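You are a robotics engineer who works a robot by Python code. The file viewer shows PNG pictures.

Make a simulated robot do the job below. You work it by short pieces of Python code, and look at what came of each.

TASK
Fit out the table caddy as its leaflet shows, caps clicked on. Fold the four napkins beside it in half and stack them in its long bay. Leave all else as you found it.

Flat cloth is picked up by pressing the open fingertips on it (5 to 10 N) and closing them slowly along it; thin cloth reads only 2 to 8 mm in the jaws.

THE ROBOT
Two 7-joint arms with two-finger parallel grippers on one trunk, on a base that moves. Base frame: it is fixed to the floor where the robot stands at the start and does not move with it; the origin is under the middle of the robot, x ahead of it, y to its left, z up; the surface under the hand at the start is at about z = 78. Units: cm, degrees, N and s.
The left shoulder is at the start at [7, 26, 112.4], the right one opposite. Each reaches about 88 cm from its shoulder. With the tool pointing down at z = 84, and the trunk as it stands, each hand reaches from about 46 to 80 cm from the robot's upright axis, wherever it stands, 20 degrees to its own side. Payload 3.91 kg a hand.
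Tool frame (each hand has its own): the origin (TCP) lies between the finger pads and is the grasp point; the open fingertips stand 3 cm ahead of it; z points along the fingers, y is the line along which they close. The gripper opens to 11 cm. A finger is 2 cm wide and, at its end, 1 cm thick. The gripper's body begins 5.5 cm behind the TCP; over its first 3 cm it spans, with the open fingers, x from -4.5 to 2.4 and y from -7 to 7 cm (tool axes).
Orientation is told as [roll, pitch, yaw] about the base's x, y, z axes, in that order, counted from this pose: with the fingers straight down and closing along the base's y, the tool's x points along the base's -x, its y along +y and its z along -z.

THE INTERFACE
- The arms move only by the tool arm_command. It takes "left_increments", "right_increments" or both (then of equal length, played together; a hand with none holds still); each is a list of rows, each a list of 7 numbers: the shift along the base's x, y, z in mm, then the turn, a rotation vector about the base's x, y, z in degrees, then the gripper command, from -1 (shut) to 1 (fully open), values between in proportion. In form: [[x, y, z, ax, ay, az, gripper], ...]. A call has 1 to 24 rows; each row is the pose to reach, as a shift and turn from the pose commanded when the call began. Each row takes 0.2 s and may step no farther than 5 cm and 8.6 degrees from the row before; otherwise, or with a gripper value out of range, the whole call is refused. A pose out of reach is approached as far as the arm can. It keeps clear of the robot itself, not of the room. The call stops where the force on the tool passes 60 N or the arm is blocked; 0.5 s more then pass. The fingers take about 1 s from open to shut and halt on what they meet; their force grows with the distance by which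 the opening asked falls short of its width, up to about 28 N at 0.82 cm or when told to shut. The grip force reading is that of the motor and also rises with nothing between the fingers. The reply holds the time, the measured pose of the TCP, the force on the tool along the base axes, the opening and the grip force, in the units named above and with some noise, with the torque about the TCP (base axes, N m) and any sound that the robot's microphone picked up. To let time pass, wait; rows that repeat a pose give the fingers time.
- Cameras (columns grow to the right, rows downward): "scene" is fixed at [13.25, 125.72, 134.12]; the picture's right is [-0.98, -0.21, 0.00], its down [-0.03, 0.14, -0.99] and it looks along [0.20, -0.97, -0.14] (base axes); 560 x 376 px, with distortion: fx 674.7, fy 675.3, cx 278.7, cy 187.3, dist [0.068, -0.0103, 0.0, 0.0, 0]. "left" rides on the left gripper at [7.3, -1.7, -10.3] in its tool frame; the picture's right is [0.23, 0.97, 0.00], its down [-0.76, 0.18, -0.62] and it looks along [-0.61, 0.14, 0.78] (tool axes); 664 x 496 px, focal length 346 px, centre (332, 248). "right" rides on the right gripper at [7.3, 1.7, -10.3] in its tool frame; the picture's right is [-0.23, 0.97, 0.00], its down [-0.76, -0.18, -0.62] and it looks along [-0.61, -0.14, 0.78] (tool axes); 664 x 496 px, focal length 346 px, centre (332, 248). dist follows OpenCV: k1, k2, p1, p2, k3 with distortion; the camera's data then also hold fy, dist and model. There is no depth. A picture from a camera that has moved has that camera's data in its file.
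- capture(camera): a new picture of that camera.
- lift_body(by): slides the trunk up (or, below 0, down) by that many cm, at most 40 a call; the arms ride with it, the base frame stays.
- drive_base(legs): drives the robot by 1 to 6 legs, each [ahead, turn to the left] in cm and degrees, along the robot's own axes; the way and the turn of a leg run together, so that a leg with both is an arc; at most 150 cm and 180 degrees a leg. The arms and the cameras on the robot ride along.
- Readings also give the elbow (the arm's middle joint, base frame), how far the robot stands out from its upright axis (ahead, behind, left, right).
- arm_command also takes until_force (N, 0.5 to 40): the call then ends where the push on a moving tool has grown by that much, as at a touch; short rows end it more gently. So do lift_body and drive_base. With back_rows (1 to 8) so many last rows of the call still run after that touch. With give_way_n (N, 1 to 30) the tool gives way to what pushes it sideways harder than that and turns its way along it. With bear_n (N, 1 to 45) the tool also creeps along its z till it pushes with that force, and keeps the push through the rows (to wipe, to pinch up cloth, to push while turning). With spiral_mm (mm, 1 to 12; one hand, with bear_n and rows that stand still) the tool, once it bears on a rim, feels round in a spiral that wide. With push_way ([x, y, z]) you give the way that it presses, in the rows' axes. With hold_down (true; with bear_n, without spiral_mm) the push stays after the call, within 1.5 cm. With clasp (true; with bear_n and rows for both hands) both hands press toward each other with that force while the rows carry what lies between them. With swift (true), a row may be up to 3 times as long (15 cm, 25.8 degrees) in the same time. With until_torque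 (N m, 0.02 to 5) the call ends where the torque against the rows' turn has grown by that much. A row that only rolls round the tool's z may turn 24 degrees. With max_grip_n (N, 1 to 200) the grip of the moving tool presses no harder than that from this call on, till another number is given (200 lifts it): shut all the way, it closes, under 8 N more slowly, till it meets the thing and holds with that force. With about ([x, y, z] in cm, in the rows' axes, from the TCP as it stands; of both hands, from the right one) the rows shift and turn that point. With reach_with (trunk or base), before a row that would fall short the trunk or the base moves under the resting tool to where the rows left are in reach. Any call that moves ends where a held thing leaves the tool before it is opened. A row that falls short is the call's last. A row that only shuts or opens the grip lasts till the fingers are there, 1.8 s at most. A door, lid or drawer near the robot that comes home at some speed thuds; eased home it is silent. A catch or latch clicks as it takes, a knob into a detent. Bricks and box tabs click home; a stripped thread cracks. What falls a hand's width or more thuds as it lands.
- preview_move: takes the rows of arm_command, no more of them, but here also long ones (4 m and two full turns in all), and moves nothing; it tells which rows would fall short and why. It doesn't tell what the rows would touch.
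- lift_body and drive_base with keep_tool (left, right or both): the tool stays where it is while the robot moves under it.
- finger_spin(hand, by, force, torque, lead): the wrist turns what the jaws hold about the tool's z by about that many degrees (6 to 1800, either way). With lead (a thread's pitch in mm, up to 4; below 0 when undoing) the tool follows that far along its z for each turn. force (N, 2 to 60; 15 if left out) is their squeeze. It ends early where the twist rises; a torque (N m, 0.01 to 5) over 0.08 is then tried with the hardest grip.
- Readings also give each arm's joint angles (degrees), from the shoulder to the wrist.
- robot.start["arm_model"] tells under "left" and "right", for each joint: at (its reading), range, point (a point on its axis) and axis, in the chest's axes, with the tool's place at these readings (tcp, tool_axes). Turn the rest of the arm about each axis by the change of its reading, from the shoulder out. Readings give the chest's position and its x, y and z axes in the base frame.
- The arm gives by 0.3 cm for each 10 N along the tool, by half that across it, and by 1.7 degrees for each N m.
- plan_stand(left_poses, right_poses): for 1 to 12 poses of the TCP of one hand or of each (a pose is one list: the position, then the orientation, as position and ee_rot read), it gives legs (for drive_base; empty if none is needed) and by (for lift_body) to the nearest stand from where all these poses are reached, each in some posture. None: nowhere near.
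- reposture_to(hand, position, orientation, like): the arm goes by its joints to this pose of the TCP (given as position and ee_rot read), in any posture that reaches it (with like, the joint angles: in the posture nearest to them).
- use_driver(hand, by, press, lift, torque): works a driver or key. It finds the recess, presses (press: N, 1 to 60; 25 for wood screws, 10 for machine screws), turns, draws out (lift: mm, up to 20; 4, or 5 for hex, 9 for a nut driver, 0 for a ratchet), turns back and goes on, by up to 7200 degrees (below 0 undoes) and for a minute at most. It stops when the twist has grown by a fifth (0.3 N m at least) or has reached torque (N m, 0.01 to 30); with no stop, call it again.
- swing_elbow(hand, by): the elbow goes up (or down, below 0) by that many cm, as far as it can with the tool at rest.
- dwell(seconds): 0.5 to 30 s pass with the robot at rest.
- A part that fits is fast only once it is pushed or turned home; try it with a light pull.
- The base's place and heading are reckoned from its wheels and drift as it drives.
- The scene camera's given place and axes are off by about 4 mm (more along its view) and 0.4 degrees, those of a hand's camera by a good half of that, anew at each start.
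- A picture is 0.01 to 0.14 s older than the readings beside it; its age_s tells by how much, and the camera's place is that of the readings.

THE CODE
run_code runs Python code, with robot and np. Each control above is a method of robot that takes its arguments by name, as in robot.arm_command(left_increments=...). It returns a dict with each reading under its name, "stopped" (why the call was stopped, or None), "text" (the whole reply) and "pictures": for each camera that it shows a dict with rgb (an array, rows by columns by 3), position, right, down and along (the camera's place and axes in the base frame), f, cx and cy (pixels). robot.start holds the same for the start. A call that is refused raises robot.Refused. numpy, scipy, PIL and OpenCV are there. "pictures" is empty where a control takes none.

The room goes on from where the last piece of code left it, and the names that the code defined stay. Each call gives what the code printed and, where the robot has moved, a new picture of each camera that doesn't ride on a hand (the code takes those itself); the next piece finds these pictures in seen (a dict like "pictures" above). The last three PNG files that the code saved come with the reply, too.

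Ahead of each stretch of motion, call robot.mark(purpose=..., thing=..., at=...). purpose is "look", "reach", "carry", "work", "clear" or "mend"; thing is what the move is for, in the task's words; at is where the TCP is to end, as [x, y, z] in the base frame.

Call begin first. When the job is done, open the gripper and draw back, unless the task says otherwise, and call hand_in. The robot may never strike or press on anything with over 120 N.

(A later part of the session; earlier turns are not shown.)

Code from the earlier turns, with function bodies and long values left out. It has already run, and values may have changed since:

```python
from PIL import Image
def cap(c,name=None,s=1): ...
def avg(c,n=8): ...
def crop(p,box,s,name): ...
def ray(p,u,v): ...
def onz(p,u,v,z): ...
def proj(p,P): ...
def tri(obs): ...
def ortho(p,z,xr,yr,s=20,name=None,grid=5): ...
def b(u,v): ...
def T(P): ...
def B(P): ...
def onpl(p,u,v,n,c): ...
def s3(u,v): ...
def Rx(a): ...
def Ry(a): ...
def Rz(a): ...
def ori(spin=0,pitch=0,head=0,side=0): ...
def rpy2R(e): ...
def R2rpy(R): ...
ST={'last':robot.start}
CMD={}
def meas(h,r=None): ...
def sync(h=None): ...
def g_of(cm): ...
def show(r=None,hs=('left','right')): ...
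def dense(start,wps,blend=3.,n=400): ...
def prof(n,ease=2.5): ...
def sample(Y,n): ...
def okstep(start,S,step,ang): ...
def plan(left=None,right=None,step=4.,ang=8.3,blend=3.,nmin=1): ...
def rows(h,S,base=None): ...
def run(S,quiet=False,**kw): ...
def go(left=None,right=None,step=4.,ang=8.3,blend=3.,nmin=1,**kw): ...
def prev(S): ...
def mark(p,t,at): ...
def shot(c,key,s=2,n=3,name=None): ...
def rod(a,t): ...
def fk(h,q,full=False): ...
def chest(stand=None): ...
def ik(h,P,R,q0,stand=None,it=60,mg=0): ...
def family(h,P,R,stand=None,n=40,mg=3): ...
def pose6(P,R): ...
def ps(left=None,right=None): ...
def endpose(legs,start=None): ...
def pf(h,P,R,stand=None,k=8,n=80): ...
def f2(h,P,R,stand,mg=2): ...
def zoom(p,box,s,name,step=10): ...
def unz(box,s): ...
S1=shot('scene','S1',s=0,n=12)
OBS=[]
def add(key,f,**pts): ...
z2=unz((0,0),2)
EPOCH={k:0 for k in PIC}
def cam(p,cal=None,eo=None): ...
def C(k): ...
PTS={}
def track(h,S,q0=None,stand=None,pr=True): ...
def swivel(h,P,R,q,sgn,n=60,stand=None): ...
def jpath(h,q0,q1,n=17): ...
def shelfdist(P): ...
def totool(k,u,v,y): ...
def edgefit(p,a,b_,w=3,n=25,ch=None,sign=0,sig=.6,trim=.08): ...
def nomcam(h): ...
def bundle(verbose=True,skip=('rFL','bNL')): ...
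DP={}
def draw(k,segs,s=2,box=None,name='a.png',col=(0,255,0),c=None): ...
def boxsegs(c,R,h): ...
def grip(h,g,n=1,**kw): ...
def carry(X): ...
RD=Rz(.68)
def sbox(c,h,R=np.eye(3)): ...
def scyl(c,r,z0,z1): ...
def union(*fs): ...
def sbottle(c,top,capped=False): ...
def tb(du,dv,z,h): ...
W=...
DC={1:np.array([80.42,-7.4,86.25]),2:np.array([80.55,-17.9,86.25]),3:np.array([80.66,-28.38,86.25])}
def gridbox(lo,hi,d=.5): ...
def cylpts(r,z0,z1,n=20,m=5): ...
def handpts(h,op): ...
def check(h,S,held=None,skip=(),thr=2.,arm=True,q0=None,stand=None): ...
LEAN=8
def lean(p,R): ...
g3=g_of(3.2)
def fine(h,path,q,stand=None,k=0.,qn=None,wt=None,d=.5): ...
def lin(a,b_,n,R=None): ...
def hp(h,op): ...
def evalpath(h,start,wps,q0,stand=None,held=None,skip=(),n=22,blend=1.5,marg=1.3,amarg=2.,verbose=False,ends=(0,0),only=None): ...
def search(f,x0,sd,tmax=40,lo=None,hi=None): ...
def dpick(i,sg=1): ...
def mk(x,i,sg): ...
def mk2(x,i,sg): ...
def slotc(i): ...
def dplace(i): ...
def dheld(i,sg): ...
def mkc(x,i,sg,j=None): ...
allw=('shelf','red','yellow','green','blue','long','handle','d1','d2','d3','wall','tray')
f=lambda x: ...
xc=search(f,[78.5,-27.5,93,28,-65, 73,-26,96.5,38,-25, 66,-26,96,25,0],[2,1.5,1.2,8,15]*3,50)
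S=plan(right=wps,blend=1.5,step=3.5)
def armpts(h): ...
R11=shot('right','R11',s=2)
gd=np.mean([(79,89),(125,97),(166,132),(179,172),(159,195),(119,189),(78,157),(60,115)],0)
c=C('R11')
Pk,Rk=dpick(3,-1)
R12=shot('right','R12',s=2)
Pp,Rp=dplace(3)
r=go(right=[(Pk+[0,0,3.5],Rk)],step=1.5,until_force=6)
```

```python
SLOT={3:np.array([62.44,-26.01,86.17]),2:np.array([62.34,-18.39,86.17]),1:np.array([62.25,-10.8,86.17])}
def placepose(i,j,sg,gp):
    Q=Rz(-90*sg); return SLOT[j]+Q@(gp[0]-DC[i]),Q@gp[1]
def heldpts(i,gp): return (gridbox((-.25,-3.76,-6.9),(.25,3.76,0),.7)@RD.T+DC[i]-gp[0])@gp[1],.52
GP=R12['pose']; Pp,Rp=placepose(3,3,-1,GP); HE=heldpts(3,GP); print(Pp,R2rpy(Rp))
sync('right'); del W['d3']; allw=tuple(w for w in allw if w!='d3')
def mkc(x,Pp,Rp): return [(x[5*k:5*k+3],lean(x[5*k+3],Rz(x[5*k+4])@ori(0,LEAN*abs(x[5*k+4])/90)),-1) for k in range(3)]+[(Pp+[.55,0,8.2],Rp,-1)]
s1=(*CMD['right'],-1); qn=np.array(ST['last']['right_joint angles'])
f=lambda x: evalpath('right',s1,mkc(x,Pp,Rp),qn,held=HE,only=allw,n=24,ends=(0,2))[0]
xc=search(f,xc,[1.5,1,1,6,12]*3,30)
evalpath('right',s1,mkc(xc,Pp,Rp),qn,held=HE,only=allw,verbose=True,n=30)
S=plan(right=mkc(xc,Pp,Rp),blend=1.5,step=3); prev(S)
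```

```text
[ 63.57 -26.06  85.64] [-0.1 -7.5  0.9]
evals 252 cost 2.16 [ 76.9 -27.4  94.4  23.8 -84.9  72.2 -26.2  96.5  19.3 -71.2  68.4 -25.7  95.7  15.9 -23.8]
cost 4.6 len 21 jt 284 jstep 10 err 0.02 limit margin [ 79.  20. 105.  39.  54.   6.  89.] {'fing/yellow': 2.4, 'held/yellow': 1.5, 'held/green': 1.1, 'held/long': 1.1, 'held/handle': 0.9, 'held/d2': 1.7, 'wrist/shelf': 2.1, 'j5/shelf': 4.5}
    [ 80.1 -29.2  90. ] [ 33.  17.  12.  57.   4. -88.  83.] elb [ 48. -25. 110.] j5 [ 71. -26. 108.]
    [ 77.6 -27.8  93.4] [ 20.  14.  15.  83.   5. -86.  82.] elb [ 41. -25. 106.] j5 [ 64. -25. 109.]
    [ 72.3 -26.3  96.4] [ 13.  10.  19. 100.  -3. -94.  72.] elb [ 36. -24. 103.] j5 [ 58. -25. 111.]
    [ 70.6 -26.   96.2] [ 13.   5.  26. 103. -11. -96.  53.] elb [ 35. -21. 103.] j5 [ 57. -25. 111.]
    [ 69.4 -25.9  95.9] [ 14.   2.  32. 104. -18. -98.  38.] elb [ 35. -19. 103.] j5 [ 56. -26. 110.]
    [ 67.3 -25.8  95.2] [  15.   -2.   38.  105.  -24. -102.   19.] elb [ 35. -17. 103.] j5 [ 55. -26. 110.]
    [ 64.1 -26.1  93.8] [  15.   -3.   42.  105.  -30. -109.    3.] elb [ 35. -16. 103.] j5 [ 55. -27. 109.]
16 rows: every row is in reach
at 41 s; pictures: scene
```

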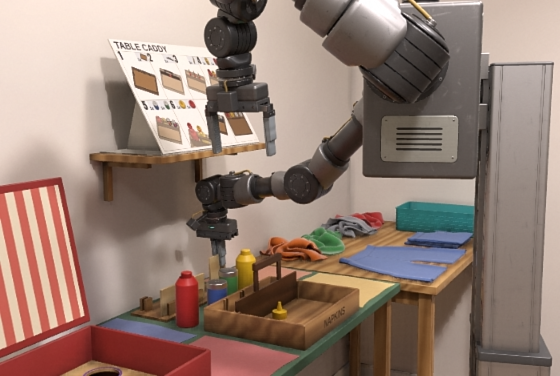

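```python
xc=np.array([76.9,-27.4,94.8,26,-84, 72.2,-26.2,97.2,24,-68, 68,-25.9,96.4,18,-22.])
evalpath('right',s1,mkc(xc,Pp,Rp),qn,held=HE,only=allw,verbose=True,n=30)
S=plan(right=mkc(xc,Pp,Rp),blend=1.5,step=3)
r=run(S)
R14=shot('right','R14',s=2); EPOCH['R14']=1
```

```text
cost 4.4 len 21 jt 296 jstep 10 err 0.02 limit margin [ 77.  19. 104.  37.  53.   6.  89.] {'held/yellow': 1.9, 'held/green': 1.9, 'held/long': 1.1, 'held/handle': 0.9, 'held/d2': 1.8, 'wrist/shelf': 2.1, 'j5/shelf': 4.5}
    [ 80.1 -29.3  90. ] [ 33.  17.  12.  56.   4. -88.  83.] elb [ 48. -25. 110.] j5 [ 71. -26. 108.]
    [ 77.9 -27.9  93.4] [ 20.  14.  15.  83.   4. -86.  82.] elb [ 41. -25. 106.] j5 [ 64. -25. 109.]
    [ 73.  -26.4  96.8] [ 12.   9.  20. 101.  -3. -89.  72.] elb [ 35. -24. 103.] j5 [ 58. -25. 110.]
    [ 70.7 -26.1  96.9] [ 12.   4.  28. 105. -13. -93.  53.] elb [ 34. -21. 103.] j5 [ 56. -25. 111.]
    [ 69.2 -26.   96.6] [ 13.   0.  34. 106. -20. -96.  37.] elb [ 34. -19. 103.] j5 [ 55. -26. 111.]
    [ 67.1 -25.9  95.8] [  15.   -3.   40.  107.  -26. -102.   18.] elb [ 35. -17. 103.] j5 [ 55. -26. 110.]
    [ 64.1 -26.1  93.8] [  15.   -4.   43.  104.  -31. -109.    3.] elb [ 35. -16. 103.] j5 [ 55. -27. 109.]
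t 43.6 stopped: stopped in row 2 (right hand): the arm was blocked (forearm on something outside); the commanded pose is now the measured one
  right uvz [ 80.75 -29.53  89.07] rpy [ -0.1  -7.7 -89.1] F [-0.07 -0.13 -0.2 ] M [ 0.   -0.01  0.01] open 0.52 grip 27.6 elbow [ 56.63 -19.87 121.  ] q [56.7, 12.6, 33.6, 17.0, 58.1, -55.5, 23.5]
  | right joints allow a turn about the tool's z of: [150.0, -320.0]
  | the right forearm leant on something, up to 15 N
  | stops so far: 1
  | stopped in row 2 (right hand): the arm was blocked (forearm on something outside); the commanded pose is now the measured one
at 44 s; pictures: scene, R14.png
```

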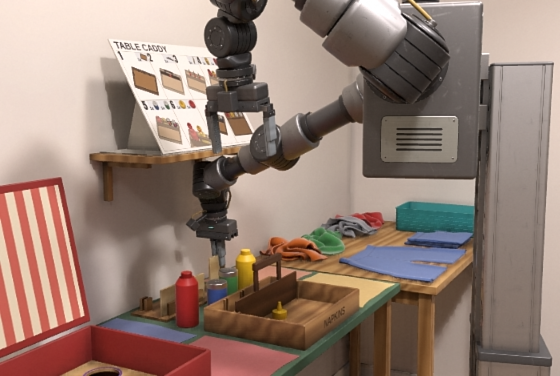

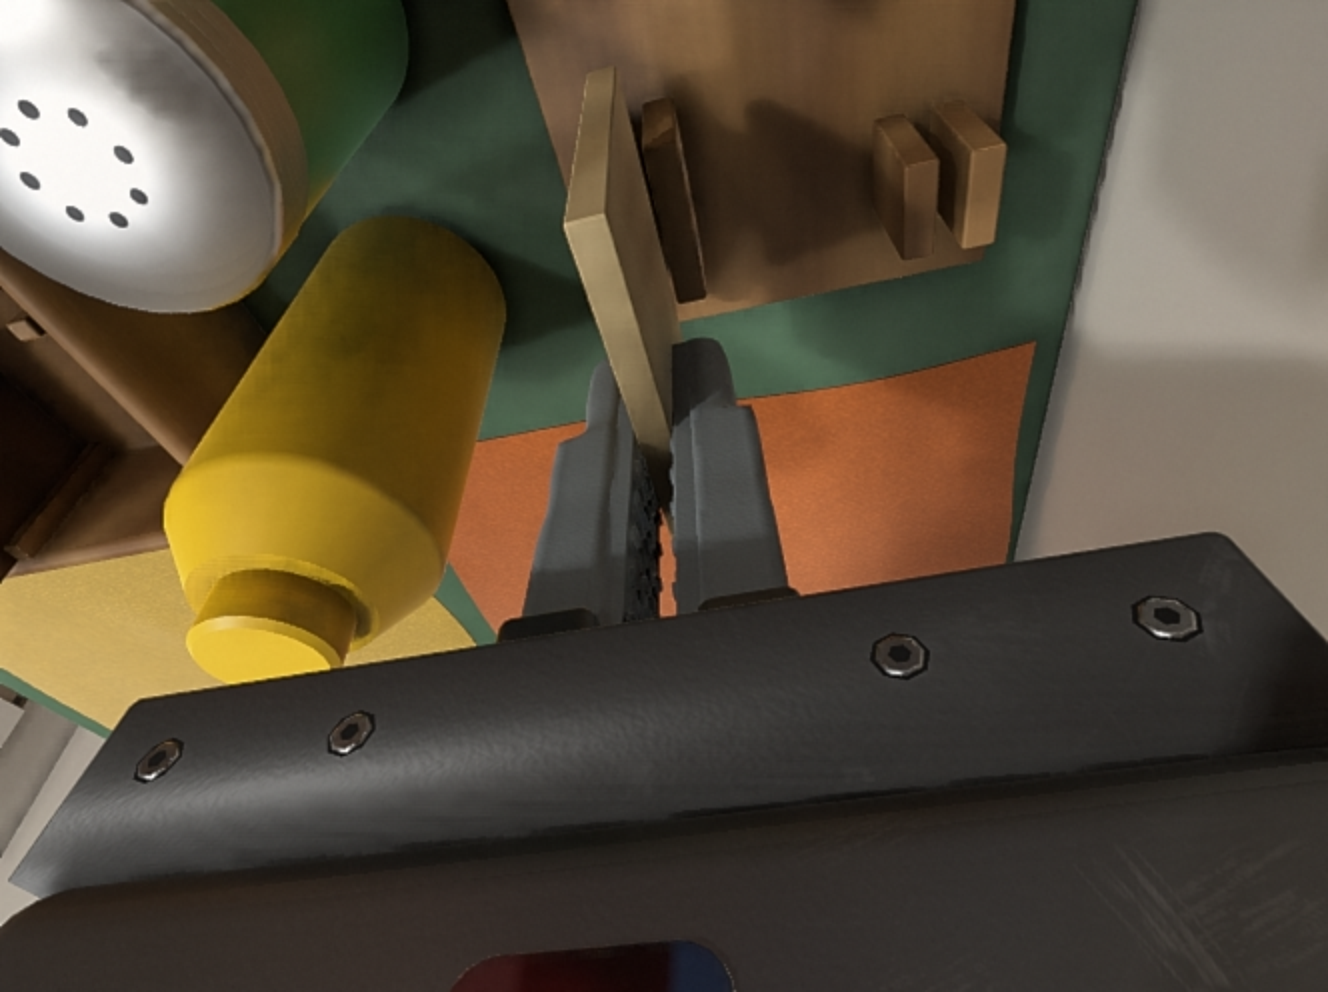

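```python
print(armpts('right')[3:6], T(ST['last']['chest position']))
S5=shot('scene','S5',s=0,n=6)
Image.fromarray(np.hstack([zoom(S1,(80,25,280,215),4,None,step=50),zoom(S5,(80,25,280,215),4,None,step=50)])).save('a.png')
P,R=meas('right')
for q,pts in swivel('right',P,R,np.array(ST['last']['right_joint angles']),-1,n=24)[::2]: print(q.round(0),pts[3].round(1),pts[4].round(1))
```

```text
[[ 56.66 -19.89 120.95]
 [ 78.06 -20.62 111.48]
 [ 80.7  -26.97 107.9 ]] [  8.76   2.72 138.86]
[ 55.  12.  30.  19.  57. -59.  25.] [ 56.2 -19.7 120.2] [ 77.8 -20.5 111. ]
[ 52.  12.  24.  24.  55. -66.  30.] [ 55.2 -19.6 118.5] [ 77.1 -20.5 110.2]
[ 49.  13.  19.  29.  51. -72.  35.] [ 54.2 -19.9 117. ] [ 76.4 -20.8 109.5]
[ 46.  13.  15.  34.  46. -77.  42.] [ 53.2 -20.5 115.6] [ 75.6 -21.3 108.9]
[ 43.  14.  12.  38.  39. -81.  49.] [ 52.2 -21.3 114.4] [ 74.9 -22.  108.5]
[ 41.  15.  11.  41.  32. -83.  57.] [ 51.4 -22.2 113.6] [ 74.2 -22.8 108.2]
[ 40.  16.  10.  44.  23. -85.  65.] [ 50.8 -23.  113. ] [ 73.7 -23.8 108.1]
[ 39.  17.  10.  45.  15. -86.  73.] [ 50.3 -23.7 112.6] [ 73.3 -24.8 108.1]
[ 38.  18.  11.  46.   6. -87.  81.] [ 50.1 -24.4 112.5] [ 73.1 -25.8 108.2]
[ 38.  19.  11.  46.  -3. -87.  89.] [ 50.  -25.1 112.5] [ 73.  -26.9 108.3]
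[ 38.  20.  11.  46. -12. -86.  97.] [ 50.1 -25.7 112.8] [ 73.1 -28.  108.5]
[ 38.  21.  11.  44. -20. -86. 105.] [ 50.5 -26.4 113.2] [ 73.3 -29.  108.8]
at 44 s; pictures: a.png
```

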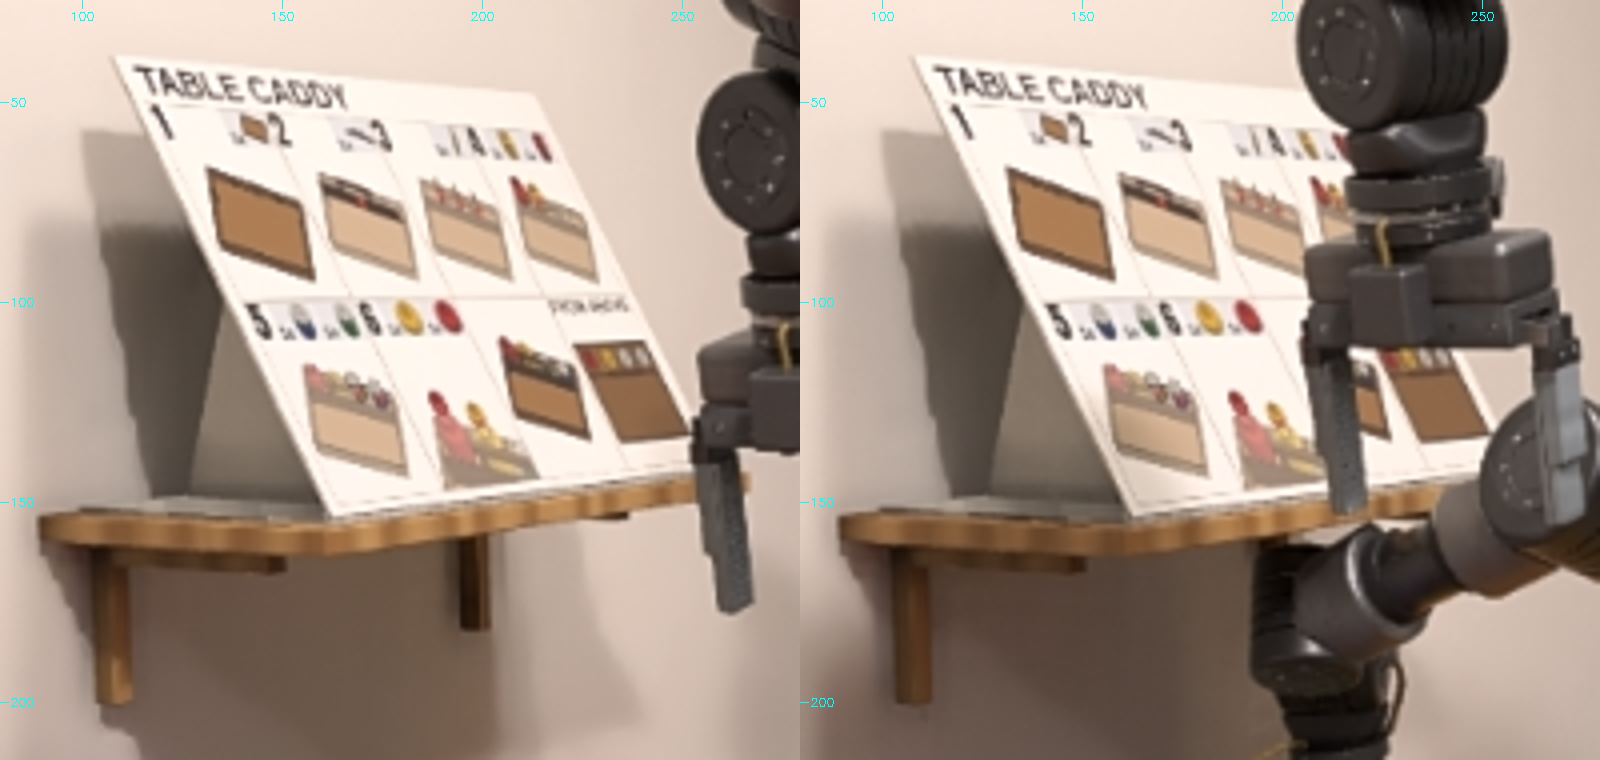

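```python
mark('mend','elbow clear of the wall shelf',meas('right')[0])
r=robot.swing_elbow(hand='right',by=-8.2); ST['last']=r; sync('right'); show(r,('right',)); print(armpts('right')[3:6],T(r['chest position']))
qn=np.array(r['right_joint angles']); s1=(*CMD['right'],-1)
wps=[(np.array([78.6,-28.3,92.0]),lean(22,Rz(-88)@ori(0,LEAN)),-1),(np.array([77.2,-27.2,93.7]),lean(38,Rz(-80)@ori(0,LEAN)),-1)]
evalpath('right',s1,wps,qn,held=HE,only=allw,verbose=True,n=20)
S=plan(right=wps,blend=1.5,step=3)
pv=robot.preview_move(right_increments=rows('right',S['right'])); print(pv)
```

```text
t 45.0 stopped: None
  right uvz [ 80.72 -29.53  89.06] rpy [ -0.1  -7.6 -89. ] F [ 0.1   0.03 -0.3 ] M [-0.02  0.02  0.  ] open 0.52 grip 28.1 elbow [ 51.05 -22.46 113.2 ] q [40.5, 15.6, 10.3, 42.4, 28.8, -84.3, 59.8]
  | stops so far: 1
[[ 51.08 -22.49 113.2 ]
 [ 73.93 -23.16 108.13]
 [ 80.66 -27.   107.87]] [  8.74   2.68 138.81]
cost 0.9 len 6 jt 156 jstep 5 err 0.00 limit margin [ 82.  22. 121.  45.  50.  30. 113.] {'held/d2': 1.5, 'wrist/shelf': 3.8, 'j5/shelf': 4.8}
    [ 80.5 -29.4  89.3] [ 38.  15.  11.  47.  30. -85.  59.] elb [ 50. -22. 112.] j5 [ 73. -23. 108.]
    [ 79.9 -29.1  90.2] [ 32.  14.  11.  59.  33. -85.  57.] elb [ 47. -22. 110.] j5 [ 71. -22. 108.]
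    [ 79.3 -28.7  91. ] [ 28.  12.  13.  69.  34. -83.  56.] elb [ 45. -22. 108.] j5 [ 68. -22. 108.]
    [ 78.7 -28.4  91.8] [ 24.   9.  15.  77.  34. -79.  55.] elb [ 42. -21. 106.] j5 [ 66. -21. 108.]
    [ 78.2 -28.   92.5] [ 21.   7.  18.  83.  31. -75.  53.] elb [ 40. -20. 105.] j5 [ 63. -21. 108.]
    [ 77.7 -27.6  93.1] [ 18.   3.  22.  88.  27. -70.  52.] elb [ 38. -19. 104.] j5 [ 61. -21. 107.]
    [ 77.2 -27.2  93.7] [ 16.  -1.  26.  92.  20. -64.  51.] elb [ 36. -17. 103.] j5 [ 59. -21. 107.]
{'stopped': None, 'text': 'every row is in reach', 'every row is in reach': '', 'pictures': {}}
at 45 s; pictures: scene
```

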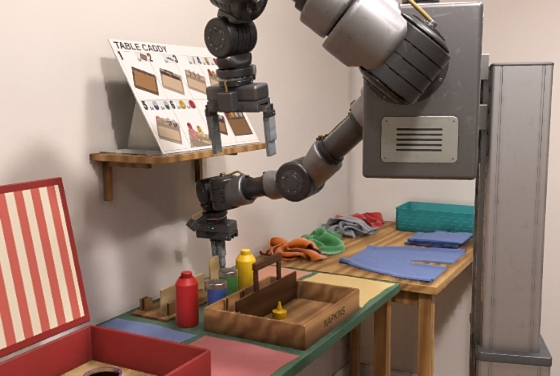

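```python
mark('carry','short divider of the table caddy',Pp)
r=run(S); print(armpts('right')[3:6])
if not r['stopped'] and armpts('right')[4][0]<63 and armpts('right')[4][2]<110:
    r=robot.lift_body(by=3.6); ST['last']=r; sync(); show(r,('right',)); print(T(r['chest position']))
    qn=np.array(r['right_joint angles']); s1=(*CMD['right'],-1)
    def mkc2(x,Pp,Rp): return [(x[5*k:5*k+3],lean(x[5*k+3],Rz(x[5*k+4])@ori(0,LEAN*abs(x[5*k+4])/90)),-1) for k in range(2)]+[(Pp+[.55,0,8.2],Rp,-1)]
    xc2=np.array([72.2,-26.2,97.2,29,-58, 68,-25.9,96.4,19,-20.])
    evalpath('right',s1,mkc2(xc2,Pp,Rp),qn,held=HE,only=allw,verbose=True,n=30)
    S=plan(right=mkc2(xc2,Pp,Rp),blend=1.5,step=3); prev(S)
```

```text
t 46.8 stopped: None
  right uvz [ 77.11 -27.28  93.71] rpy [ 38.5 -12.4 -87.1] F [-0.38 -0.12 -0.1 ] M [-0.   -0.02  0.01] open 0.52 grip 27.8 elbow [ 35.75 -17.09 103.2 ] q [15.6, -0.7, 26.7, 92.4, 19.4, -64.2, 51.0]
  | right joints allow a turn about the tool's z of: [60.0, -360.0]
  | stops so far: 1
[[ 35.71 -17.05 103.16]
 [ 58.57 -20.85 106.58]
 [ 65.11 -24.65 108.25]]
t 47.9 stopped: None
  right uvz [ 77.22 -27.23  97.22] rpy [ 38.4 -12.4 -87.1] F [-0.22  0.04  0.  ] M [-0.01  0.01  0.02] open 0.52 grip 28.4 elbow [ 35.74 -17.08 106.8 ] q [15.6, -0.5, 26.6, 92.1, 19.1, -64.2, 51.5]
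  | stops so far: 1
[  8.82   2.72 142.49]
cost 3.6 len 14 jt 172 jstep 2 err 0.01 limit margin [ 75.  22. 112.  41.  65.  13. 122.] {'held/yellow': 2.2, 'held/green': 2.0, 'held/long': 1.1, 'held/handle': 0.9, 'wrist/shelf': 4.3}
    [ 76.6 -27.1  97.2] [ 15.  -0.  26.  93.  18. -66.  50.] elb [ 35. -18. 107.] j5 [ 58. -21. 110.]
    [ 74.  -26.6  97.2] [ 11.   2.  24.  98.  14. -73.  45.] elb [ 34. -19. 106.] j5 [ 56. -22. 110.]
    [ 71.5 -26.2  97.1] [  9.   2.  25. 101.   7. -80.  38.] elb [ 32. -20. 106.] j5 [ 55. -23. 111.]
    [ 69.9 -26.   96.8] [  9.   1.  29. 103.  -2. -85.  27.] elb [ 32. -19. 106.] j5 [ 54. -24. 111.]
    [ 68.6 -25.9  96.5] [ 10.   0.  31. 103.  -8. -89.  19.] elb [ 32. -19. 106.] j5 [ 54. -25. 111.]
    [ 66.5 -26.   95.4] [ 10.  -1.  34. 102. -14. -96.   9.] elb [ 32. -19. 106.] j5 [ 54. -26. 111.]
    [ 64.1 -26.1  93.8] [  10.   -0.   35.  100.  -19. -102.   -1.] elb [ 33. -19. 106.] j5 [ 54. -26. 110.]
13 rows: every row is in reach
at 48 s; pictures: scene
```

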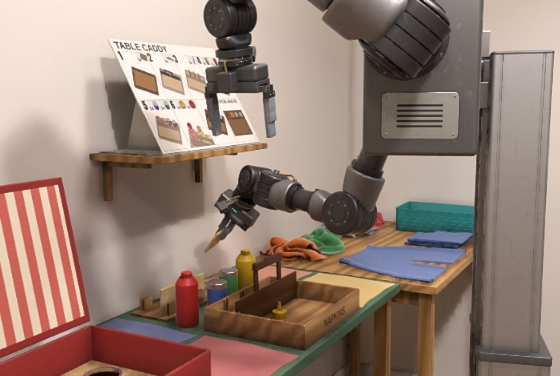

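```python
def worst(h,P,R,q):
    out=[]
    for sg in(1,-1):
        for q_,pts in swivel(h,P,R,np.array(q,float),sg,n=70):
            d=min(W['shelf'](pts[4:5])[0]-5.8,W['shelf'](np.linspace(pts[3],pts[4],8)).min()-4.5,W['shelf'](pts[3:4])[0]-7.5); out.append((round(d,1),q_.round(0).tolist(),pts[3].round(0).tolist()))
    return min(out)
print(worst('right',*CMD['right'],qn))
o=track('right',S,pr=False)
for i in (2,3,4,5): print(i,S['right'][i][0],worst('right',*S['right'][i][:2],o[i][0]))
```

```text
(np.float64(1.3), [87.0, -1.0, 146.0, 92.0, 10.0, -38.0, -71.0], [59.0, -10.0, 138.0])
2 [ 73.83 -26.54  97.21] (np.float64(2.7), [76.0, -15.0, 120.0, 97.0, 31.0, -44.0, -73.0], [55.0, -3.0, 132.0])
3 [ 72.25 -26.22  97.19] (np.float64(3.2), [69.0, -18.0, 107.0, 99.0, 42.0, -47.0, -76.0], [53.0, -1.0, 128.0])
4 [ 71.34 -26.14  97.04] (np.float64(3.1), [70.0, -17.0, 108.0, 99.0, 47.0, -46.0, -89.0], [54.0, -2.0, 129.0])
5 [ 70.5  -26.08  96.88] (np.float64(3.0), [54.0, -19.0, 82.0, 98.0, 63.0, -54.0, -86.0], [49.0, -2.0, 121.0])
at 48 s; pictures: none, as the robot has not moved
```

```python
r=run(S); print(armpts('right')[3:6],T(r['chest position']))
R15=shot('right','R15',s=2); EPOCH['R15']=1
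```

```text
t 52.1 stopped: None
  right uvz [ 64.03 -26.1   93.91] rpy [-0.2 -7.8  0.9] F [-0.19 -0.06  0.  ] M [ 0.01 -0.03  0.01] open 0.52 grip 28.4 elbow [ 44.38 -43.31 121.3 ] q [26.1, 51.6, -35.3, 93.3, -81.3, -38.9, 125.2]
  | right joints allow a turn about the tool's z of: [40.0, -310.0]
  | stops so far: 1
[[ 44.34 -43.27 121.26]
 [ 63.48 -29.94 119.16]
 [ 61.47 -26.01 112.79]] [  8.75   2.71 142.5 ]
at 52 s; pictures: scene, R15.png
```

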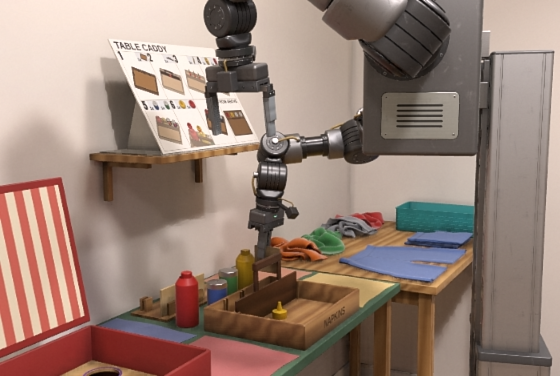

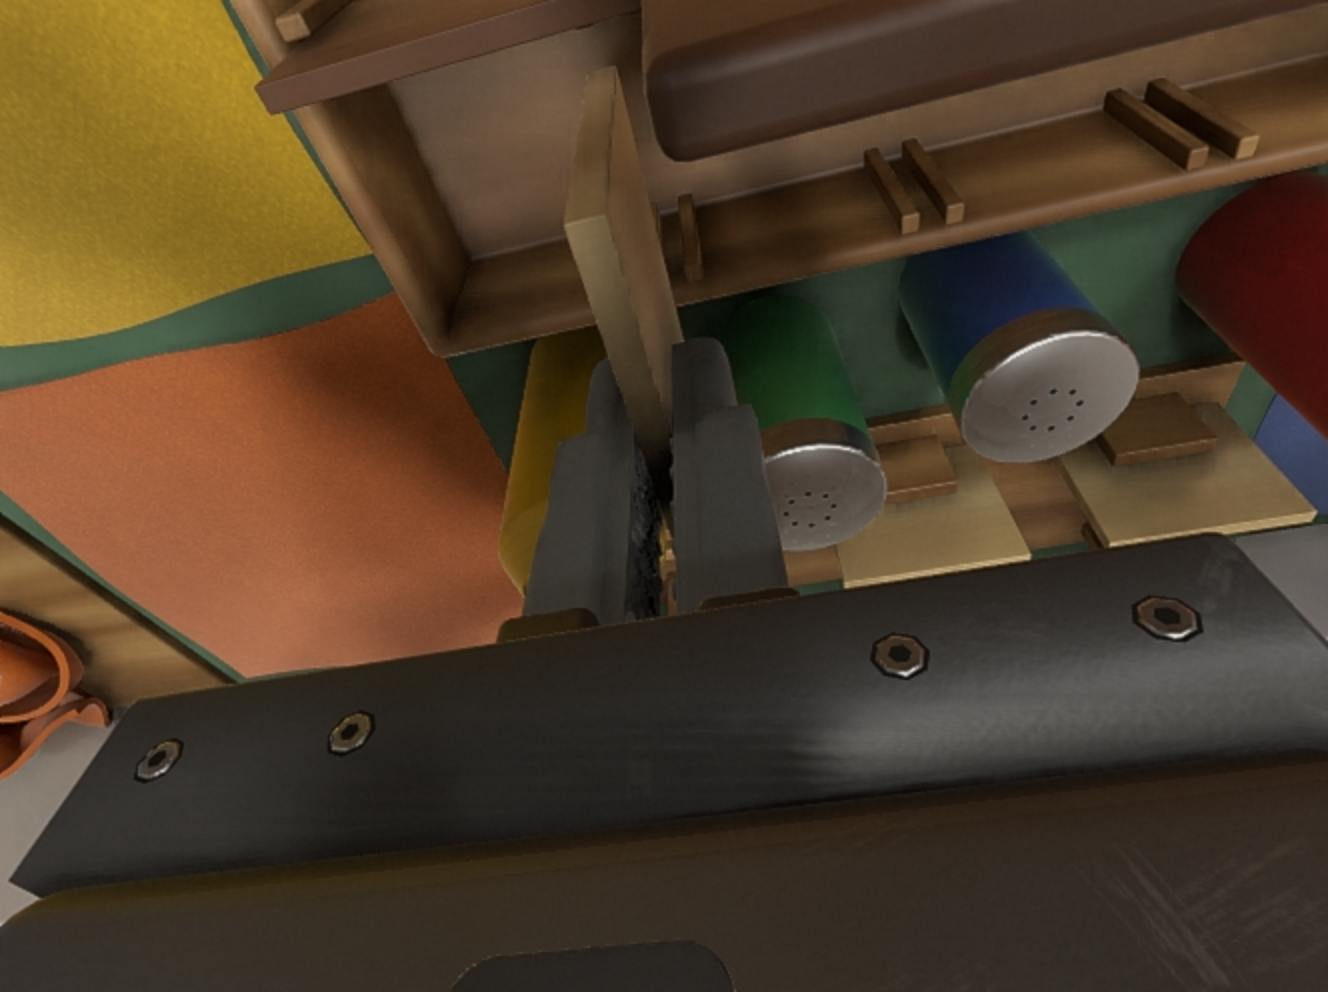

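```python
add('R15',z2,s3l=(692,272),s2r=(908,223),s2l=(954,212),s1r=(1195,157),s1l=(1245,146),ribRn=(292,27),green=(809,510),blue=(1054,410),d2l=(1029,558),d1l=(1314,516))
OBS[:]=[o for o in OBS if not(o[0]=='R10' and o[1]=='rneck')]
bundle(verbose=['d2l','d2r','d1l','d1r','green','blue','s3r','s3l','s2r','s2l','s1r','s1l','ribRn','ribRf'])
print(DP['R15'])
c=C('R15'); P,R=R15['pose']
for n,uv in dict(s3l=(692,272),s2r=(908,223),s2l=(954,212),s1r=(1195,157),s1l=(1245,146),ribRn=(292,27)).items(): print(n,onz(c,*z2(*uv),84.05))
for n,uv in dict(DRf=(257,86),DRb=(271,113),mb=(560,34),mf=(552,4)).items(): print(n,onz(c,*z2(*uv),86.5))
print('floor/backwall',onz(c,*z2(468,260),79.25),onz(c,*z2(560,241),79.25),onz(c,*z2(800,176),79.25),'rib foot',onz(c,*z2(684,196),79.25))
# held plate in tool frame from its near end
def plate_now(P,R,gp,i): 
    f=lambda X:P+R@gp[1].T@(X-gp[0]); return f
fn=plate_now(P,R,GP,3)
cs={n:fn(DC[3]+RD@[0,y,z]) for n,(y,z) in dict(nt=(3.76,0),nb=(3.76,-6.9),ft=(-3.76,0),fb=(-3.76,-6.9)).items()}; print(cs)
print('seen near top',onpl(c,*z2(585,219),R[:,1],P@R[:,1]),'near bottom',onpl(c,*z2(601,69),R[:,1],P@R[:,1]))
sg=[(fn(a),fn(b_)) for a,b_ in boxsegs(DC[3]-[0,0,3.45],RD,(.25,3.76,3.45))]
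for n in('s3r','s3l'): sg+=boxsegs(PTS[n]-[0,0,2.4],RD,(.3,.23,2.4))
draw('R15',sg,6,(230,0,400,200),'a.png');
```

```text
rms 0.27 CAL {'left': array([ 0.16,  0.2 , -0.14,  0.19, -0.1 , -0.13]), 'right': array([-0.07,  0.16, -0.04, -0.1 , -0.04, -0.07]), 'scene': array([-0.29, -0.22, -0.87,  0.29,  0.02,  0.36])} EOFF {0: array([-0.19,  0.  ,  0.06]), 1: array([0., 0., 0.])} finger [0.95 2.47]
outliers [('R15', 'd2l', [0.3, 1.3])]
blue [ 71.55 -15.17  86.89]; d1l [80.53 -3.55 86.02]; d1r [ 80.57 -11.19  86.17]; d2l [ 80.57 -14.16  86.13]; d2r [ 80.77 -21.69  86.11]; green [ 73.24 -22.99  87.85]; ribRf [ 59.02 -33.3   84.07]; ribRn [ 57.75 -33.34  84.08]; s1l [ 65.77 -10.11  84.  ]; s1r [ 65.71 -11.45  84.15]; s2l [ 65.88 -17.74  84.  ]; s2r [ 65.9  -18.98  84.01]; s3l [ 66.01 -25.38  83.96]; s3r [ 66.01 -26.59  83.99]
[ 0.01  0.02 -0.03 -0.03 -0.    0.12]
s3l [ 65.94 -25.41  84.05]
s2r [ 65.84 -19.06  84.05]
s2l [ 65.8  -17.78  84.05]
s1r [ 65.69 -11.45  84.05]
s1l [ 65.68 -10.2   84.05]
ribRn [ 57.76 -33.37  84.05]
DRf [ 58.26 -33.6   86.5 ]
DRb [ 58.8  -33.63  86.5 ]
mb [ 58.76 -26.99  86.5 ]
mf [ 58.23 -26.98  86.5 ]
floor/backwall [ 66.23 -33.57  79.25] [ 66.28 -30.06  79.25] [ 65.9  -21.38  79.25] rib foot [ 65.69 -25.37  79.25]
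{'nt': array([ 59.14, -26.08,  94.41]), 'nb': array([ 59.18, -26.1 ,  87.51]), 'ft': array([ 66.66, -26.  ,  94.45]), 'fb': array([ 66.7 , -26.01,  87.55])}
seen near top [ 59.21 -26.17  94.48] near bottom [ 59.21 -26.19  87.92]
at 52 s; pictures: a.png
```

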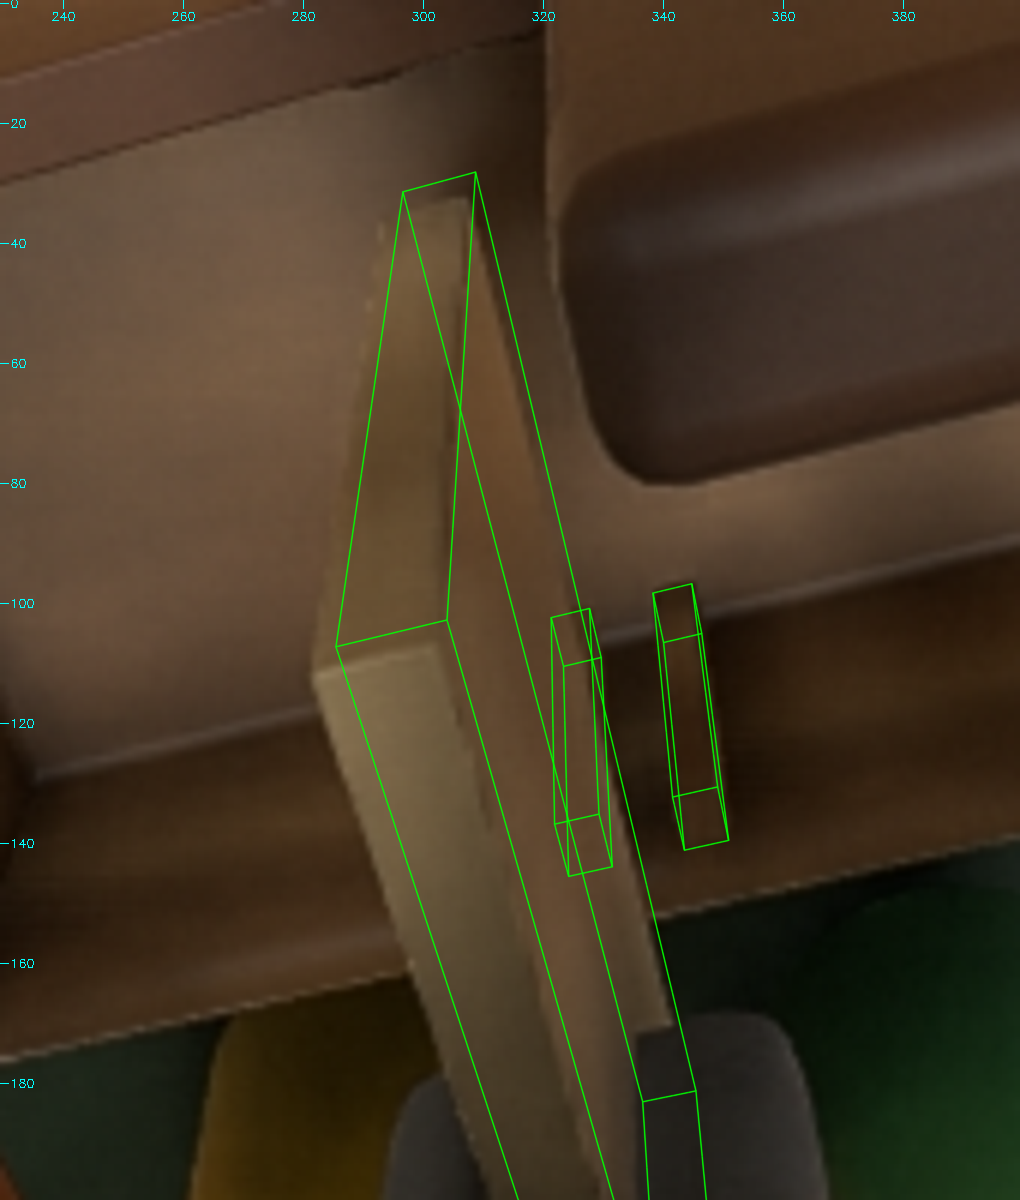

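```python
sync('right'); P,R=CMD['right']; Rq=Rz(.68)@ori(0,7.6)
r=go(right=[((64.0,-26.04,91.9),Rq),((63.45,-26.05,91.3),Rq),((63.45,-26.05,85.1),Rq)],step=0.9,blend=.25,until_force=7)
R16=shot('right','R16',s=2); EPOCH['R16']=1
```

```text
t 56.5 stopped: stopped in row 12 (right hand): the force on the tool changed by as much as was asked; the commanded pose now lies on the row's line, as far along as the tool got
  right uvz [ 63.52 -26.02  85.62] rpy [ 0.3 -7.6  0.7] F [0.39 0.44 0.3 ] M [ 0.   -0.01  0.01] open 0.52 grip 27.9 elbow [ 43.64 -42.28 119.5 ] q [24.6, 49.6, -46.5, 81.9, -60.5, -36.5, 111.8]
  | right joints allow a turn about the tool's z of: [330.0, -310.0]
  | stops so far: 1
  | stopped in row 12 (right hand): the force on the tool changed by as much as was asked; the commanded pose now lies on the row's line, as far along as the tool got
at 57 s; pictures: scene, R16.png
```

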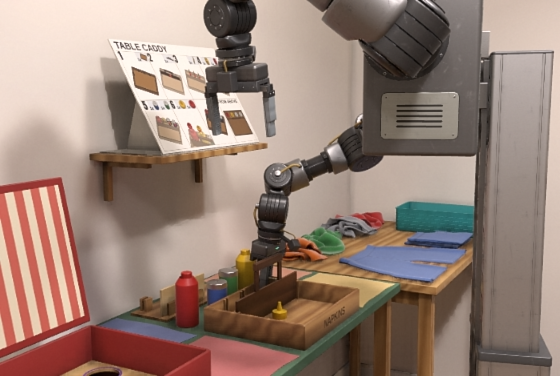

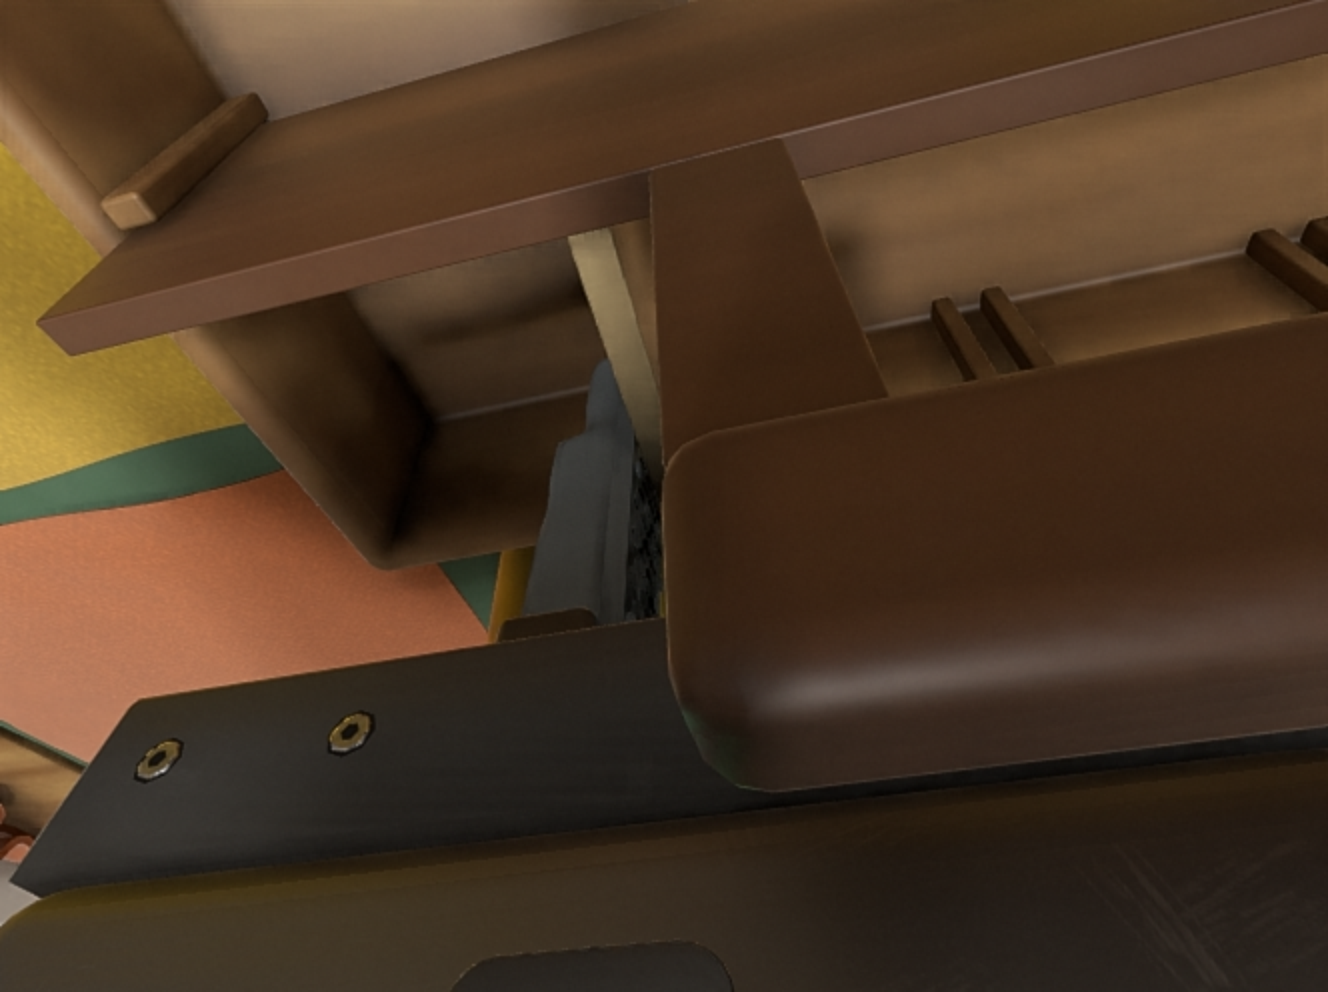

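```python
W['p3']=sbox(SLOT[3]-[0,0,3.45],(3.76,.25,3.45),RD)
W['long']=tb(.12,0,83,(.3,15,3.65)); W['handle']=union(tb(.2,0,92.7,(.62,6.6,.95)),tb(.15,5.85,89,(.3,.8,3)),tb(.15,-5.85,89,(.3,.8,3)))
_ev=evalpath
import inspect
def evalp(h,start,wps,q0,stand=None,q6=85,**kw):
    global fine
    keep={}; f0=fine
    def spy(*a,**k):
        keep['o']=f0(*a,**k); return keep['o']
    fine=spy
    try: c,q=_ev(h,start,wps,q0,stand,**kw)
    finally: fine=f0
    m=max(abs(x[0][5]) for x in keep['o']); c+=.3*max(0,m-q6)**2
    if kw.get('verbose'): print('    max|q6| %.0f total %.1f'%(m,c))
    return c,q
sync('right'); P0,R0_=CMD['right']; qn=np.array(ST['last']['right_joint angles'])
Pu=P0+[.3,0,5.2]; qu=fine('right',[(Pu,R0_)],qn)[-1][0]
def wp(x,g): return (np.array(x[:3],float),lean(x[3],Rz(x[4])@ori(0,LEAN*abs(x[4])/90)),g)
def mk3(x,i,sg,up=3.6):
    Pk,Rk=dpick(i,sg); return [wp(x[5*j:5*j+5],g3) for j in range(3)]+[(Pk+[0,0,up],Rk,g3)]
ow=('shelf','red','yellow','green','blue','long','handle','d1','d2','wall','p3')
RES={}
for sg in(1,-1):
    f=lambda x: evalp('right',(Pu,R0_,g3),mk3(x,2,sg),qu,only=ow,n=20,ends=(1,1))[0]
    x=search(f,[68,-24,95,30,0, 75,-20,93,45,20*sg, 79,-18,91,25,60*sg],[2,3,1.5,10,20]*3,70)
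    RES[sg]=(x,evalp('right',(Pu,R0_,g3),mk3(x,2,sg),qu,only=ow,verbose=True,n=30)[1])
```

```text
evals 461 cost 31.65 [ 67.5 -26.4  94.   20.5 -14.2  77.3 -16.7  91.5  42.3   3.9  76.8 -14.2  82.3  -8.1  24.2]
cost 32.9 len 36 jt 808 jstep 42 err 0.18 limit margin [89. 32. 88.  3. 16. 43. 43.] {'fing/yellow': 2.4, 'fing/green': 1.5, 'fing/blue': 1.2, 'fing/d1': 2.5, 'fing/d2': -0.3, 'fing/p3': 2.3, 'body/green': 2.3, 'body/blue': 2.3, 'body/d2': 2.4, 'cam/handle': 2.0, 'j5/shelf': 2.2, 'fore/shelf': 2.0}
    [ 64.9 -26.1  91.7] [ 26.  54. -43.  92. -68. -39. 124.] elb [ 44. -44. 122.] j5 [ 62. -31. 117.]
    [ 70.5 -23.4  93.2] [ 24.  52. -43.  95. -47. -50. 117.] elb [ 43. -43. 121.] j5 [ 61. -29. 115.]
    [ 77.2 -16.2  89.7] [ 34.  41. -56.  77. -28. -46.  88.] elb [ 47. -36. 118.] j5 [ 64. -22. 110.]
    [ 76.9 -14.9  84.7] [ 49.  25. -55.  33. -56. -28.  74.] elb [ 54. -25. 121.] j5 [ 74. -20. 110.]
    [ 77.4 -14.6  83.3] [ 47.  10.   8.  14.  -6. -67. -24.] elb [ 53. -18. 119.] j5 [ 72. -16. 106.]
    [ 79.  -15.8  86.3] [ 43.  13.   9.  28. -26. -72. -35.] elb [ 52. -21. 118.] j5 [ 73. -21. 108.]
    [ 80.7 -16.9  89.3] [ 47.  17.   9.  24. -40. -69. -54.] elb [ 54. -23. 120.] j5 [ 75. -24. 110.]
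    max|q6| 72 total 32.9
evals 617 cost 2.41 [ 69.2 -23.   92.2  26.4   2.7  76.1 -19.8  92.4  37.7 -24.9  78.5 -18.2  90.8  31.4 -85. ]
cost 2.7 len 20 jt 355 jstep 12 err 0.01 limit margin [ 86.  40. 101.  29.  18.  38.  33.] {'fing/green': 1.3, 'fing/d2': 1.1, 'fing/p3': 2.3, 'cam/handle': 1.7, 'wrist/shelf': 4.8, 'j5/shelf': 2.2, 'fore/shelf': 2.0}
    [ 65.2 -25.2  91.2] [ 27.  53. -44.  92. -66. -40. 119.] elb [ 44. -44. 121.] j5 [ 62. -30. 116.]
    [ 70.4 -22.5  92.3] [ 24.  51. -45.  94. -42. -50. 108.] elb [ 43. -43. 120.] j5 [ 60. -28. 114.]
    [ 75.9 -20.   92.4] [ 23.  45. -45.  88. -19. -52. 109.] elb [ 43. -40. 117.] j5 [ 60. -26. 111.]
    [ 77.  -19.2  91.8] [ 21.  38. -36.  84. -18. -58. 123.] elb [ 43. -37. 115.] j5 [ 61. -24. 109.]
    [ 77.8 -18.7  91.3] [ 20.  32. -28.  80. -18. -62. 132.] elb [ 42. -34. 113.] j5 [ 62. -22. 109.]
    [ 79.  -18.4  90.5] [ 24.  23. -14.  70. -24. -69. 138.] elb [ 44. -28. 112.] j5 [ 66. -21. 109.]
    [ 80.7 -18.9  89.3] [ 45.  17.  -5.  31. -30. -76. 127.] elb [ 53. -22. 119.] j5 [ 75. -21. 111.]
    max|q6| 77 total 2.7
at 57 s; pictures: none, as the robot has not moved
```

```python
sg=-1
f=lambda x: evalp('right',(Pu,R0_,g3),mk3(x,2,sg,3.9),qu,only=ow,n=22,ends=(1,2),amarg=3.2,marg=1.5)[0]
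xa=search(f,RES[-1][0],[1.5,2,1,8,15]*3,70)
_,qp=evalp('right',(Pu,R0_,g3),mk3(xa,2,sg,3.9),qu,only=ow,verbose=True,n=30)
Pk,Rk=dpick(2,sg); gp=(Pk,Rk); Pp,Rp=placepose(2,2,sg,gp); HE=heldpts(2,gp); ow2=[w for w in ow if w!='d2']+['tray']
c0,_=chest(); stn=(c0[0],c0[1],17.4,c0[2]-3.9)
ql=fine('right',[(Pk+[0,0,3.5],Rk)],qp,stn)[-1]; print('lifted',ql[0].round(0),ql[2][3:5])
def mkc3(x,Pp,Rp): return [wp(x[5*k:5*k+5],-1) for k in range(3)]+[(Pp+[.55,0,8.0],Rp,-1)]
s1=(Pk+[0,0,3.5],Rk,-1)
f=lambda x: evalp('right',s1,mkc3(x,Pp,Rp),ql[0],stn,held=HE,only=ow2,n=22,ends=(0,2),amarg=3,marg=1.5,q6=83)[0]
xb=search(f,[78.5,-18.5,93,30,-80, 74,-19,96.5,38,-20, 68,-18.5,96,22,0],[1.5,2,1,8,15]*3,80)
evalp('right',s1,mkc3(xb,Pp,Rp),ql[0],stn,held=HE,only=ow2,n=30,verbose=True)
```

```text
evals 481 cost 2.95 [  71.8  -21.3   92.8   24.2   30.7   77.3  -15.6   92.3   52.   -11.5   77.8  -15.9   91.3   13.6 -100.7]
cost 3.0 len 23 jt 452 jstep 13 err 0.01 limit margin [87. 33. 89. 37. 16. 30. 57.] {'fing/green': 1.8, 'fing/blue': 2.4, 'fing/d2': 1.3, 'fing/p3': 2.3, 'cam/handle': 1.5, 'wrist/shelf': 3.5, 'j5/shelf': 3.2, 'fore/shelf': 3.9}
    [ 65.3 -25.1  91.2] [ 28.  52. -45.  90. -68. -39. 115.] elb [ 45. -43. 122.] j5 [ 63. -29. 116.]
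    [ 71.4 -21.6  92.7] [ 32.  51. -52.  91. -48. -45.  83.] elb [ 46. -42. 122.] j5 [ 63. -27. 116.]
    [ 75.4 -17.6  92.5] [ 25.  46. -54.  90.  -6. -50.  79.] elb [ 44. -40. 118.] j5 [ 58. -25. 109.]
    [ 77.4 -15.6  92.1] [ 23.  35. -50.  84.  13. -58.  87.] elb [ 43. -35. 114.] j5 [ 58. -19. 106.]
    [ 77.6 -15.7  91.8] [ 21.  26. -32.  80.   7. -70.  97.] elb [ 42. -30. 111.] j5 [ 60. -16. 107.]
    [ 77.8 -15.9  91.5] [ 24.  14. -13.  72.   9. -81. 104.] elb [ 43. -23. 110.] j5 [ 64. -14. 108.]
    [ 80.7 -18.9  89.6] [ 41.  12.   2.  39.   1. -82.  97.] elb [ 51. -20. 116.] j5 [ 73. -17. 110.]
    max|q6| 85 total 3.0
lifted [ 39.  12.   2.  49.   1. -90.  97.] [[ 50.01 -19.99 111.72]
 [ 72.99 -17.24 108.17]]
evals 484 cost 61.73 [  84.7  -19.    92.9   42.8  -32.1   74.5   -9.5   93.6   64.  -170.4   68.3  -11.2   98.1   45.4 -105.6]
cost 78.6 len 36 jt 1078 jstep 72 err 5.03 limit margin [76.  1. 32. 33.  1. 29. 20.] {'held/red': 2.3, 'held/blue': 1.9, 'held/long': 0.8, 'held/handle': 0.2, 'held/d1': 1.7, 'wrist/shelf': 4.8, 'j5/shelf': 3.2, 'j5/handle': 4.9}
    [ 81.5 -18.9  89.9] [ 34.  14.  -2.  58.  -3. -86.  93.] elb [ 48. -21. 110.] j5 [ 71. -17. 108.]
    [ 84.5 -19.   92.7] [ 22.  27. -17.  77. -10. -54.  79.] elb [ 43. -31. 108.] j5 [ 65. -22. 107.]
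    [ 79.9 -14.6  93.2] [ 13.   9.  -1.  88.  11. -56. 105.] elb [ 36. -22. 103.] j5 [ 58. -15. 104.]
    [ 75.1 -10.   93.6] [ 12. -14.  13.  95.  29. -49. 133.] elb [ 30.  -9. 103.] j5 [ 54.  -6. 106.]
    [ 70.2 -10.7  96.8] [ 10.  -6.  -8. 105.  65. -60.  82.] elb [ 31. -13. 102.] j5 [ 51.  -4. 109.]
    [ 66.5 -14.2  96.3] [ 22. -22.  26. 110.  83. -70. -37.] elb [ 35.  -3. 107.] j5 [ 56.  -8. 115.]
    [ 63.9 -18.4  93.7] [  79.  -22.  115.  104.   60.  -23. -152.] elb [ 53.   2. 131.] j5 [ 63. -17. 120.]
    max|q6| 86 total 79.1
at 57 s; pictures: none, as the robot has not moved
```

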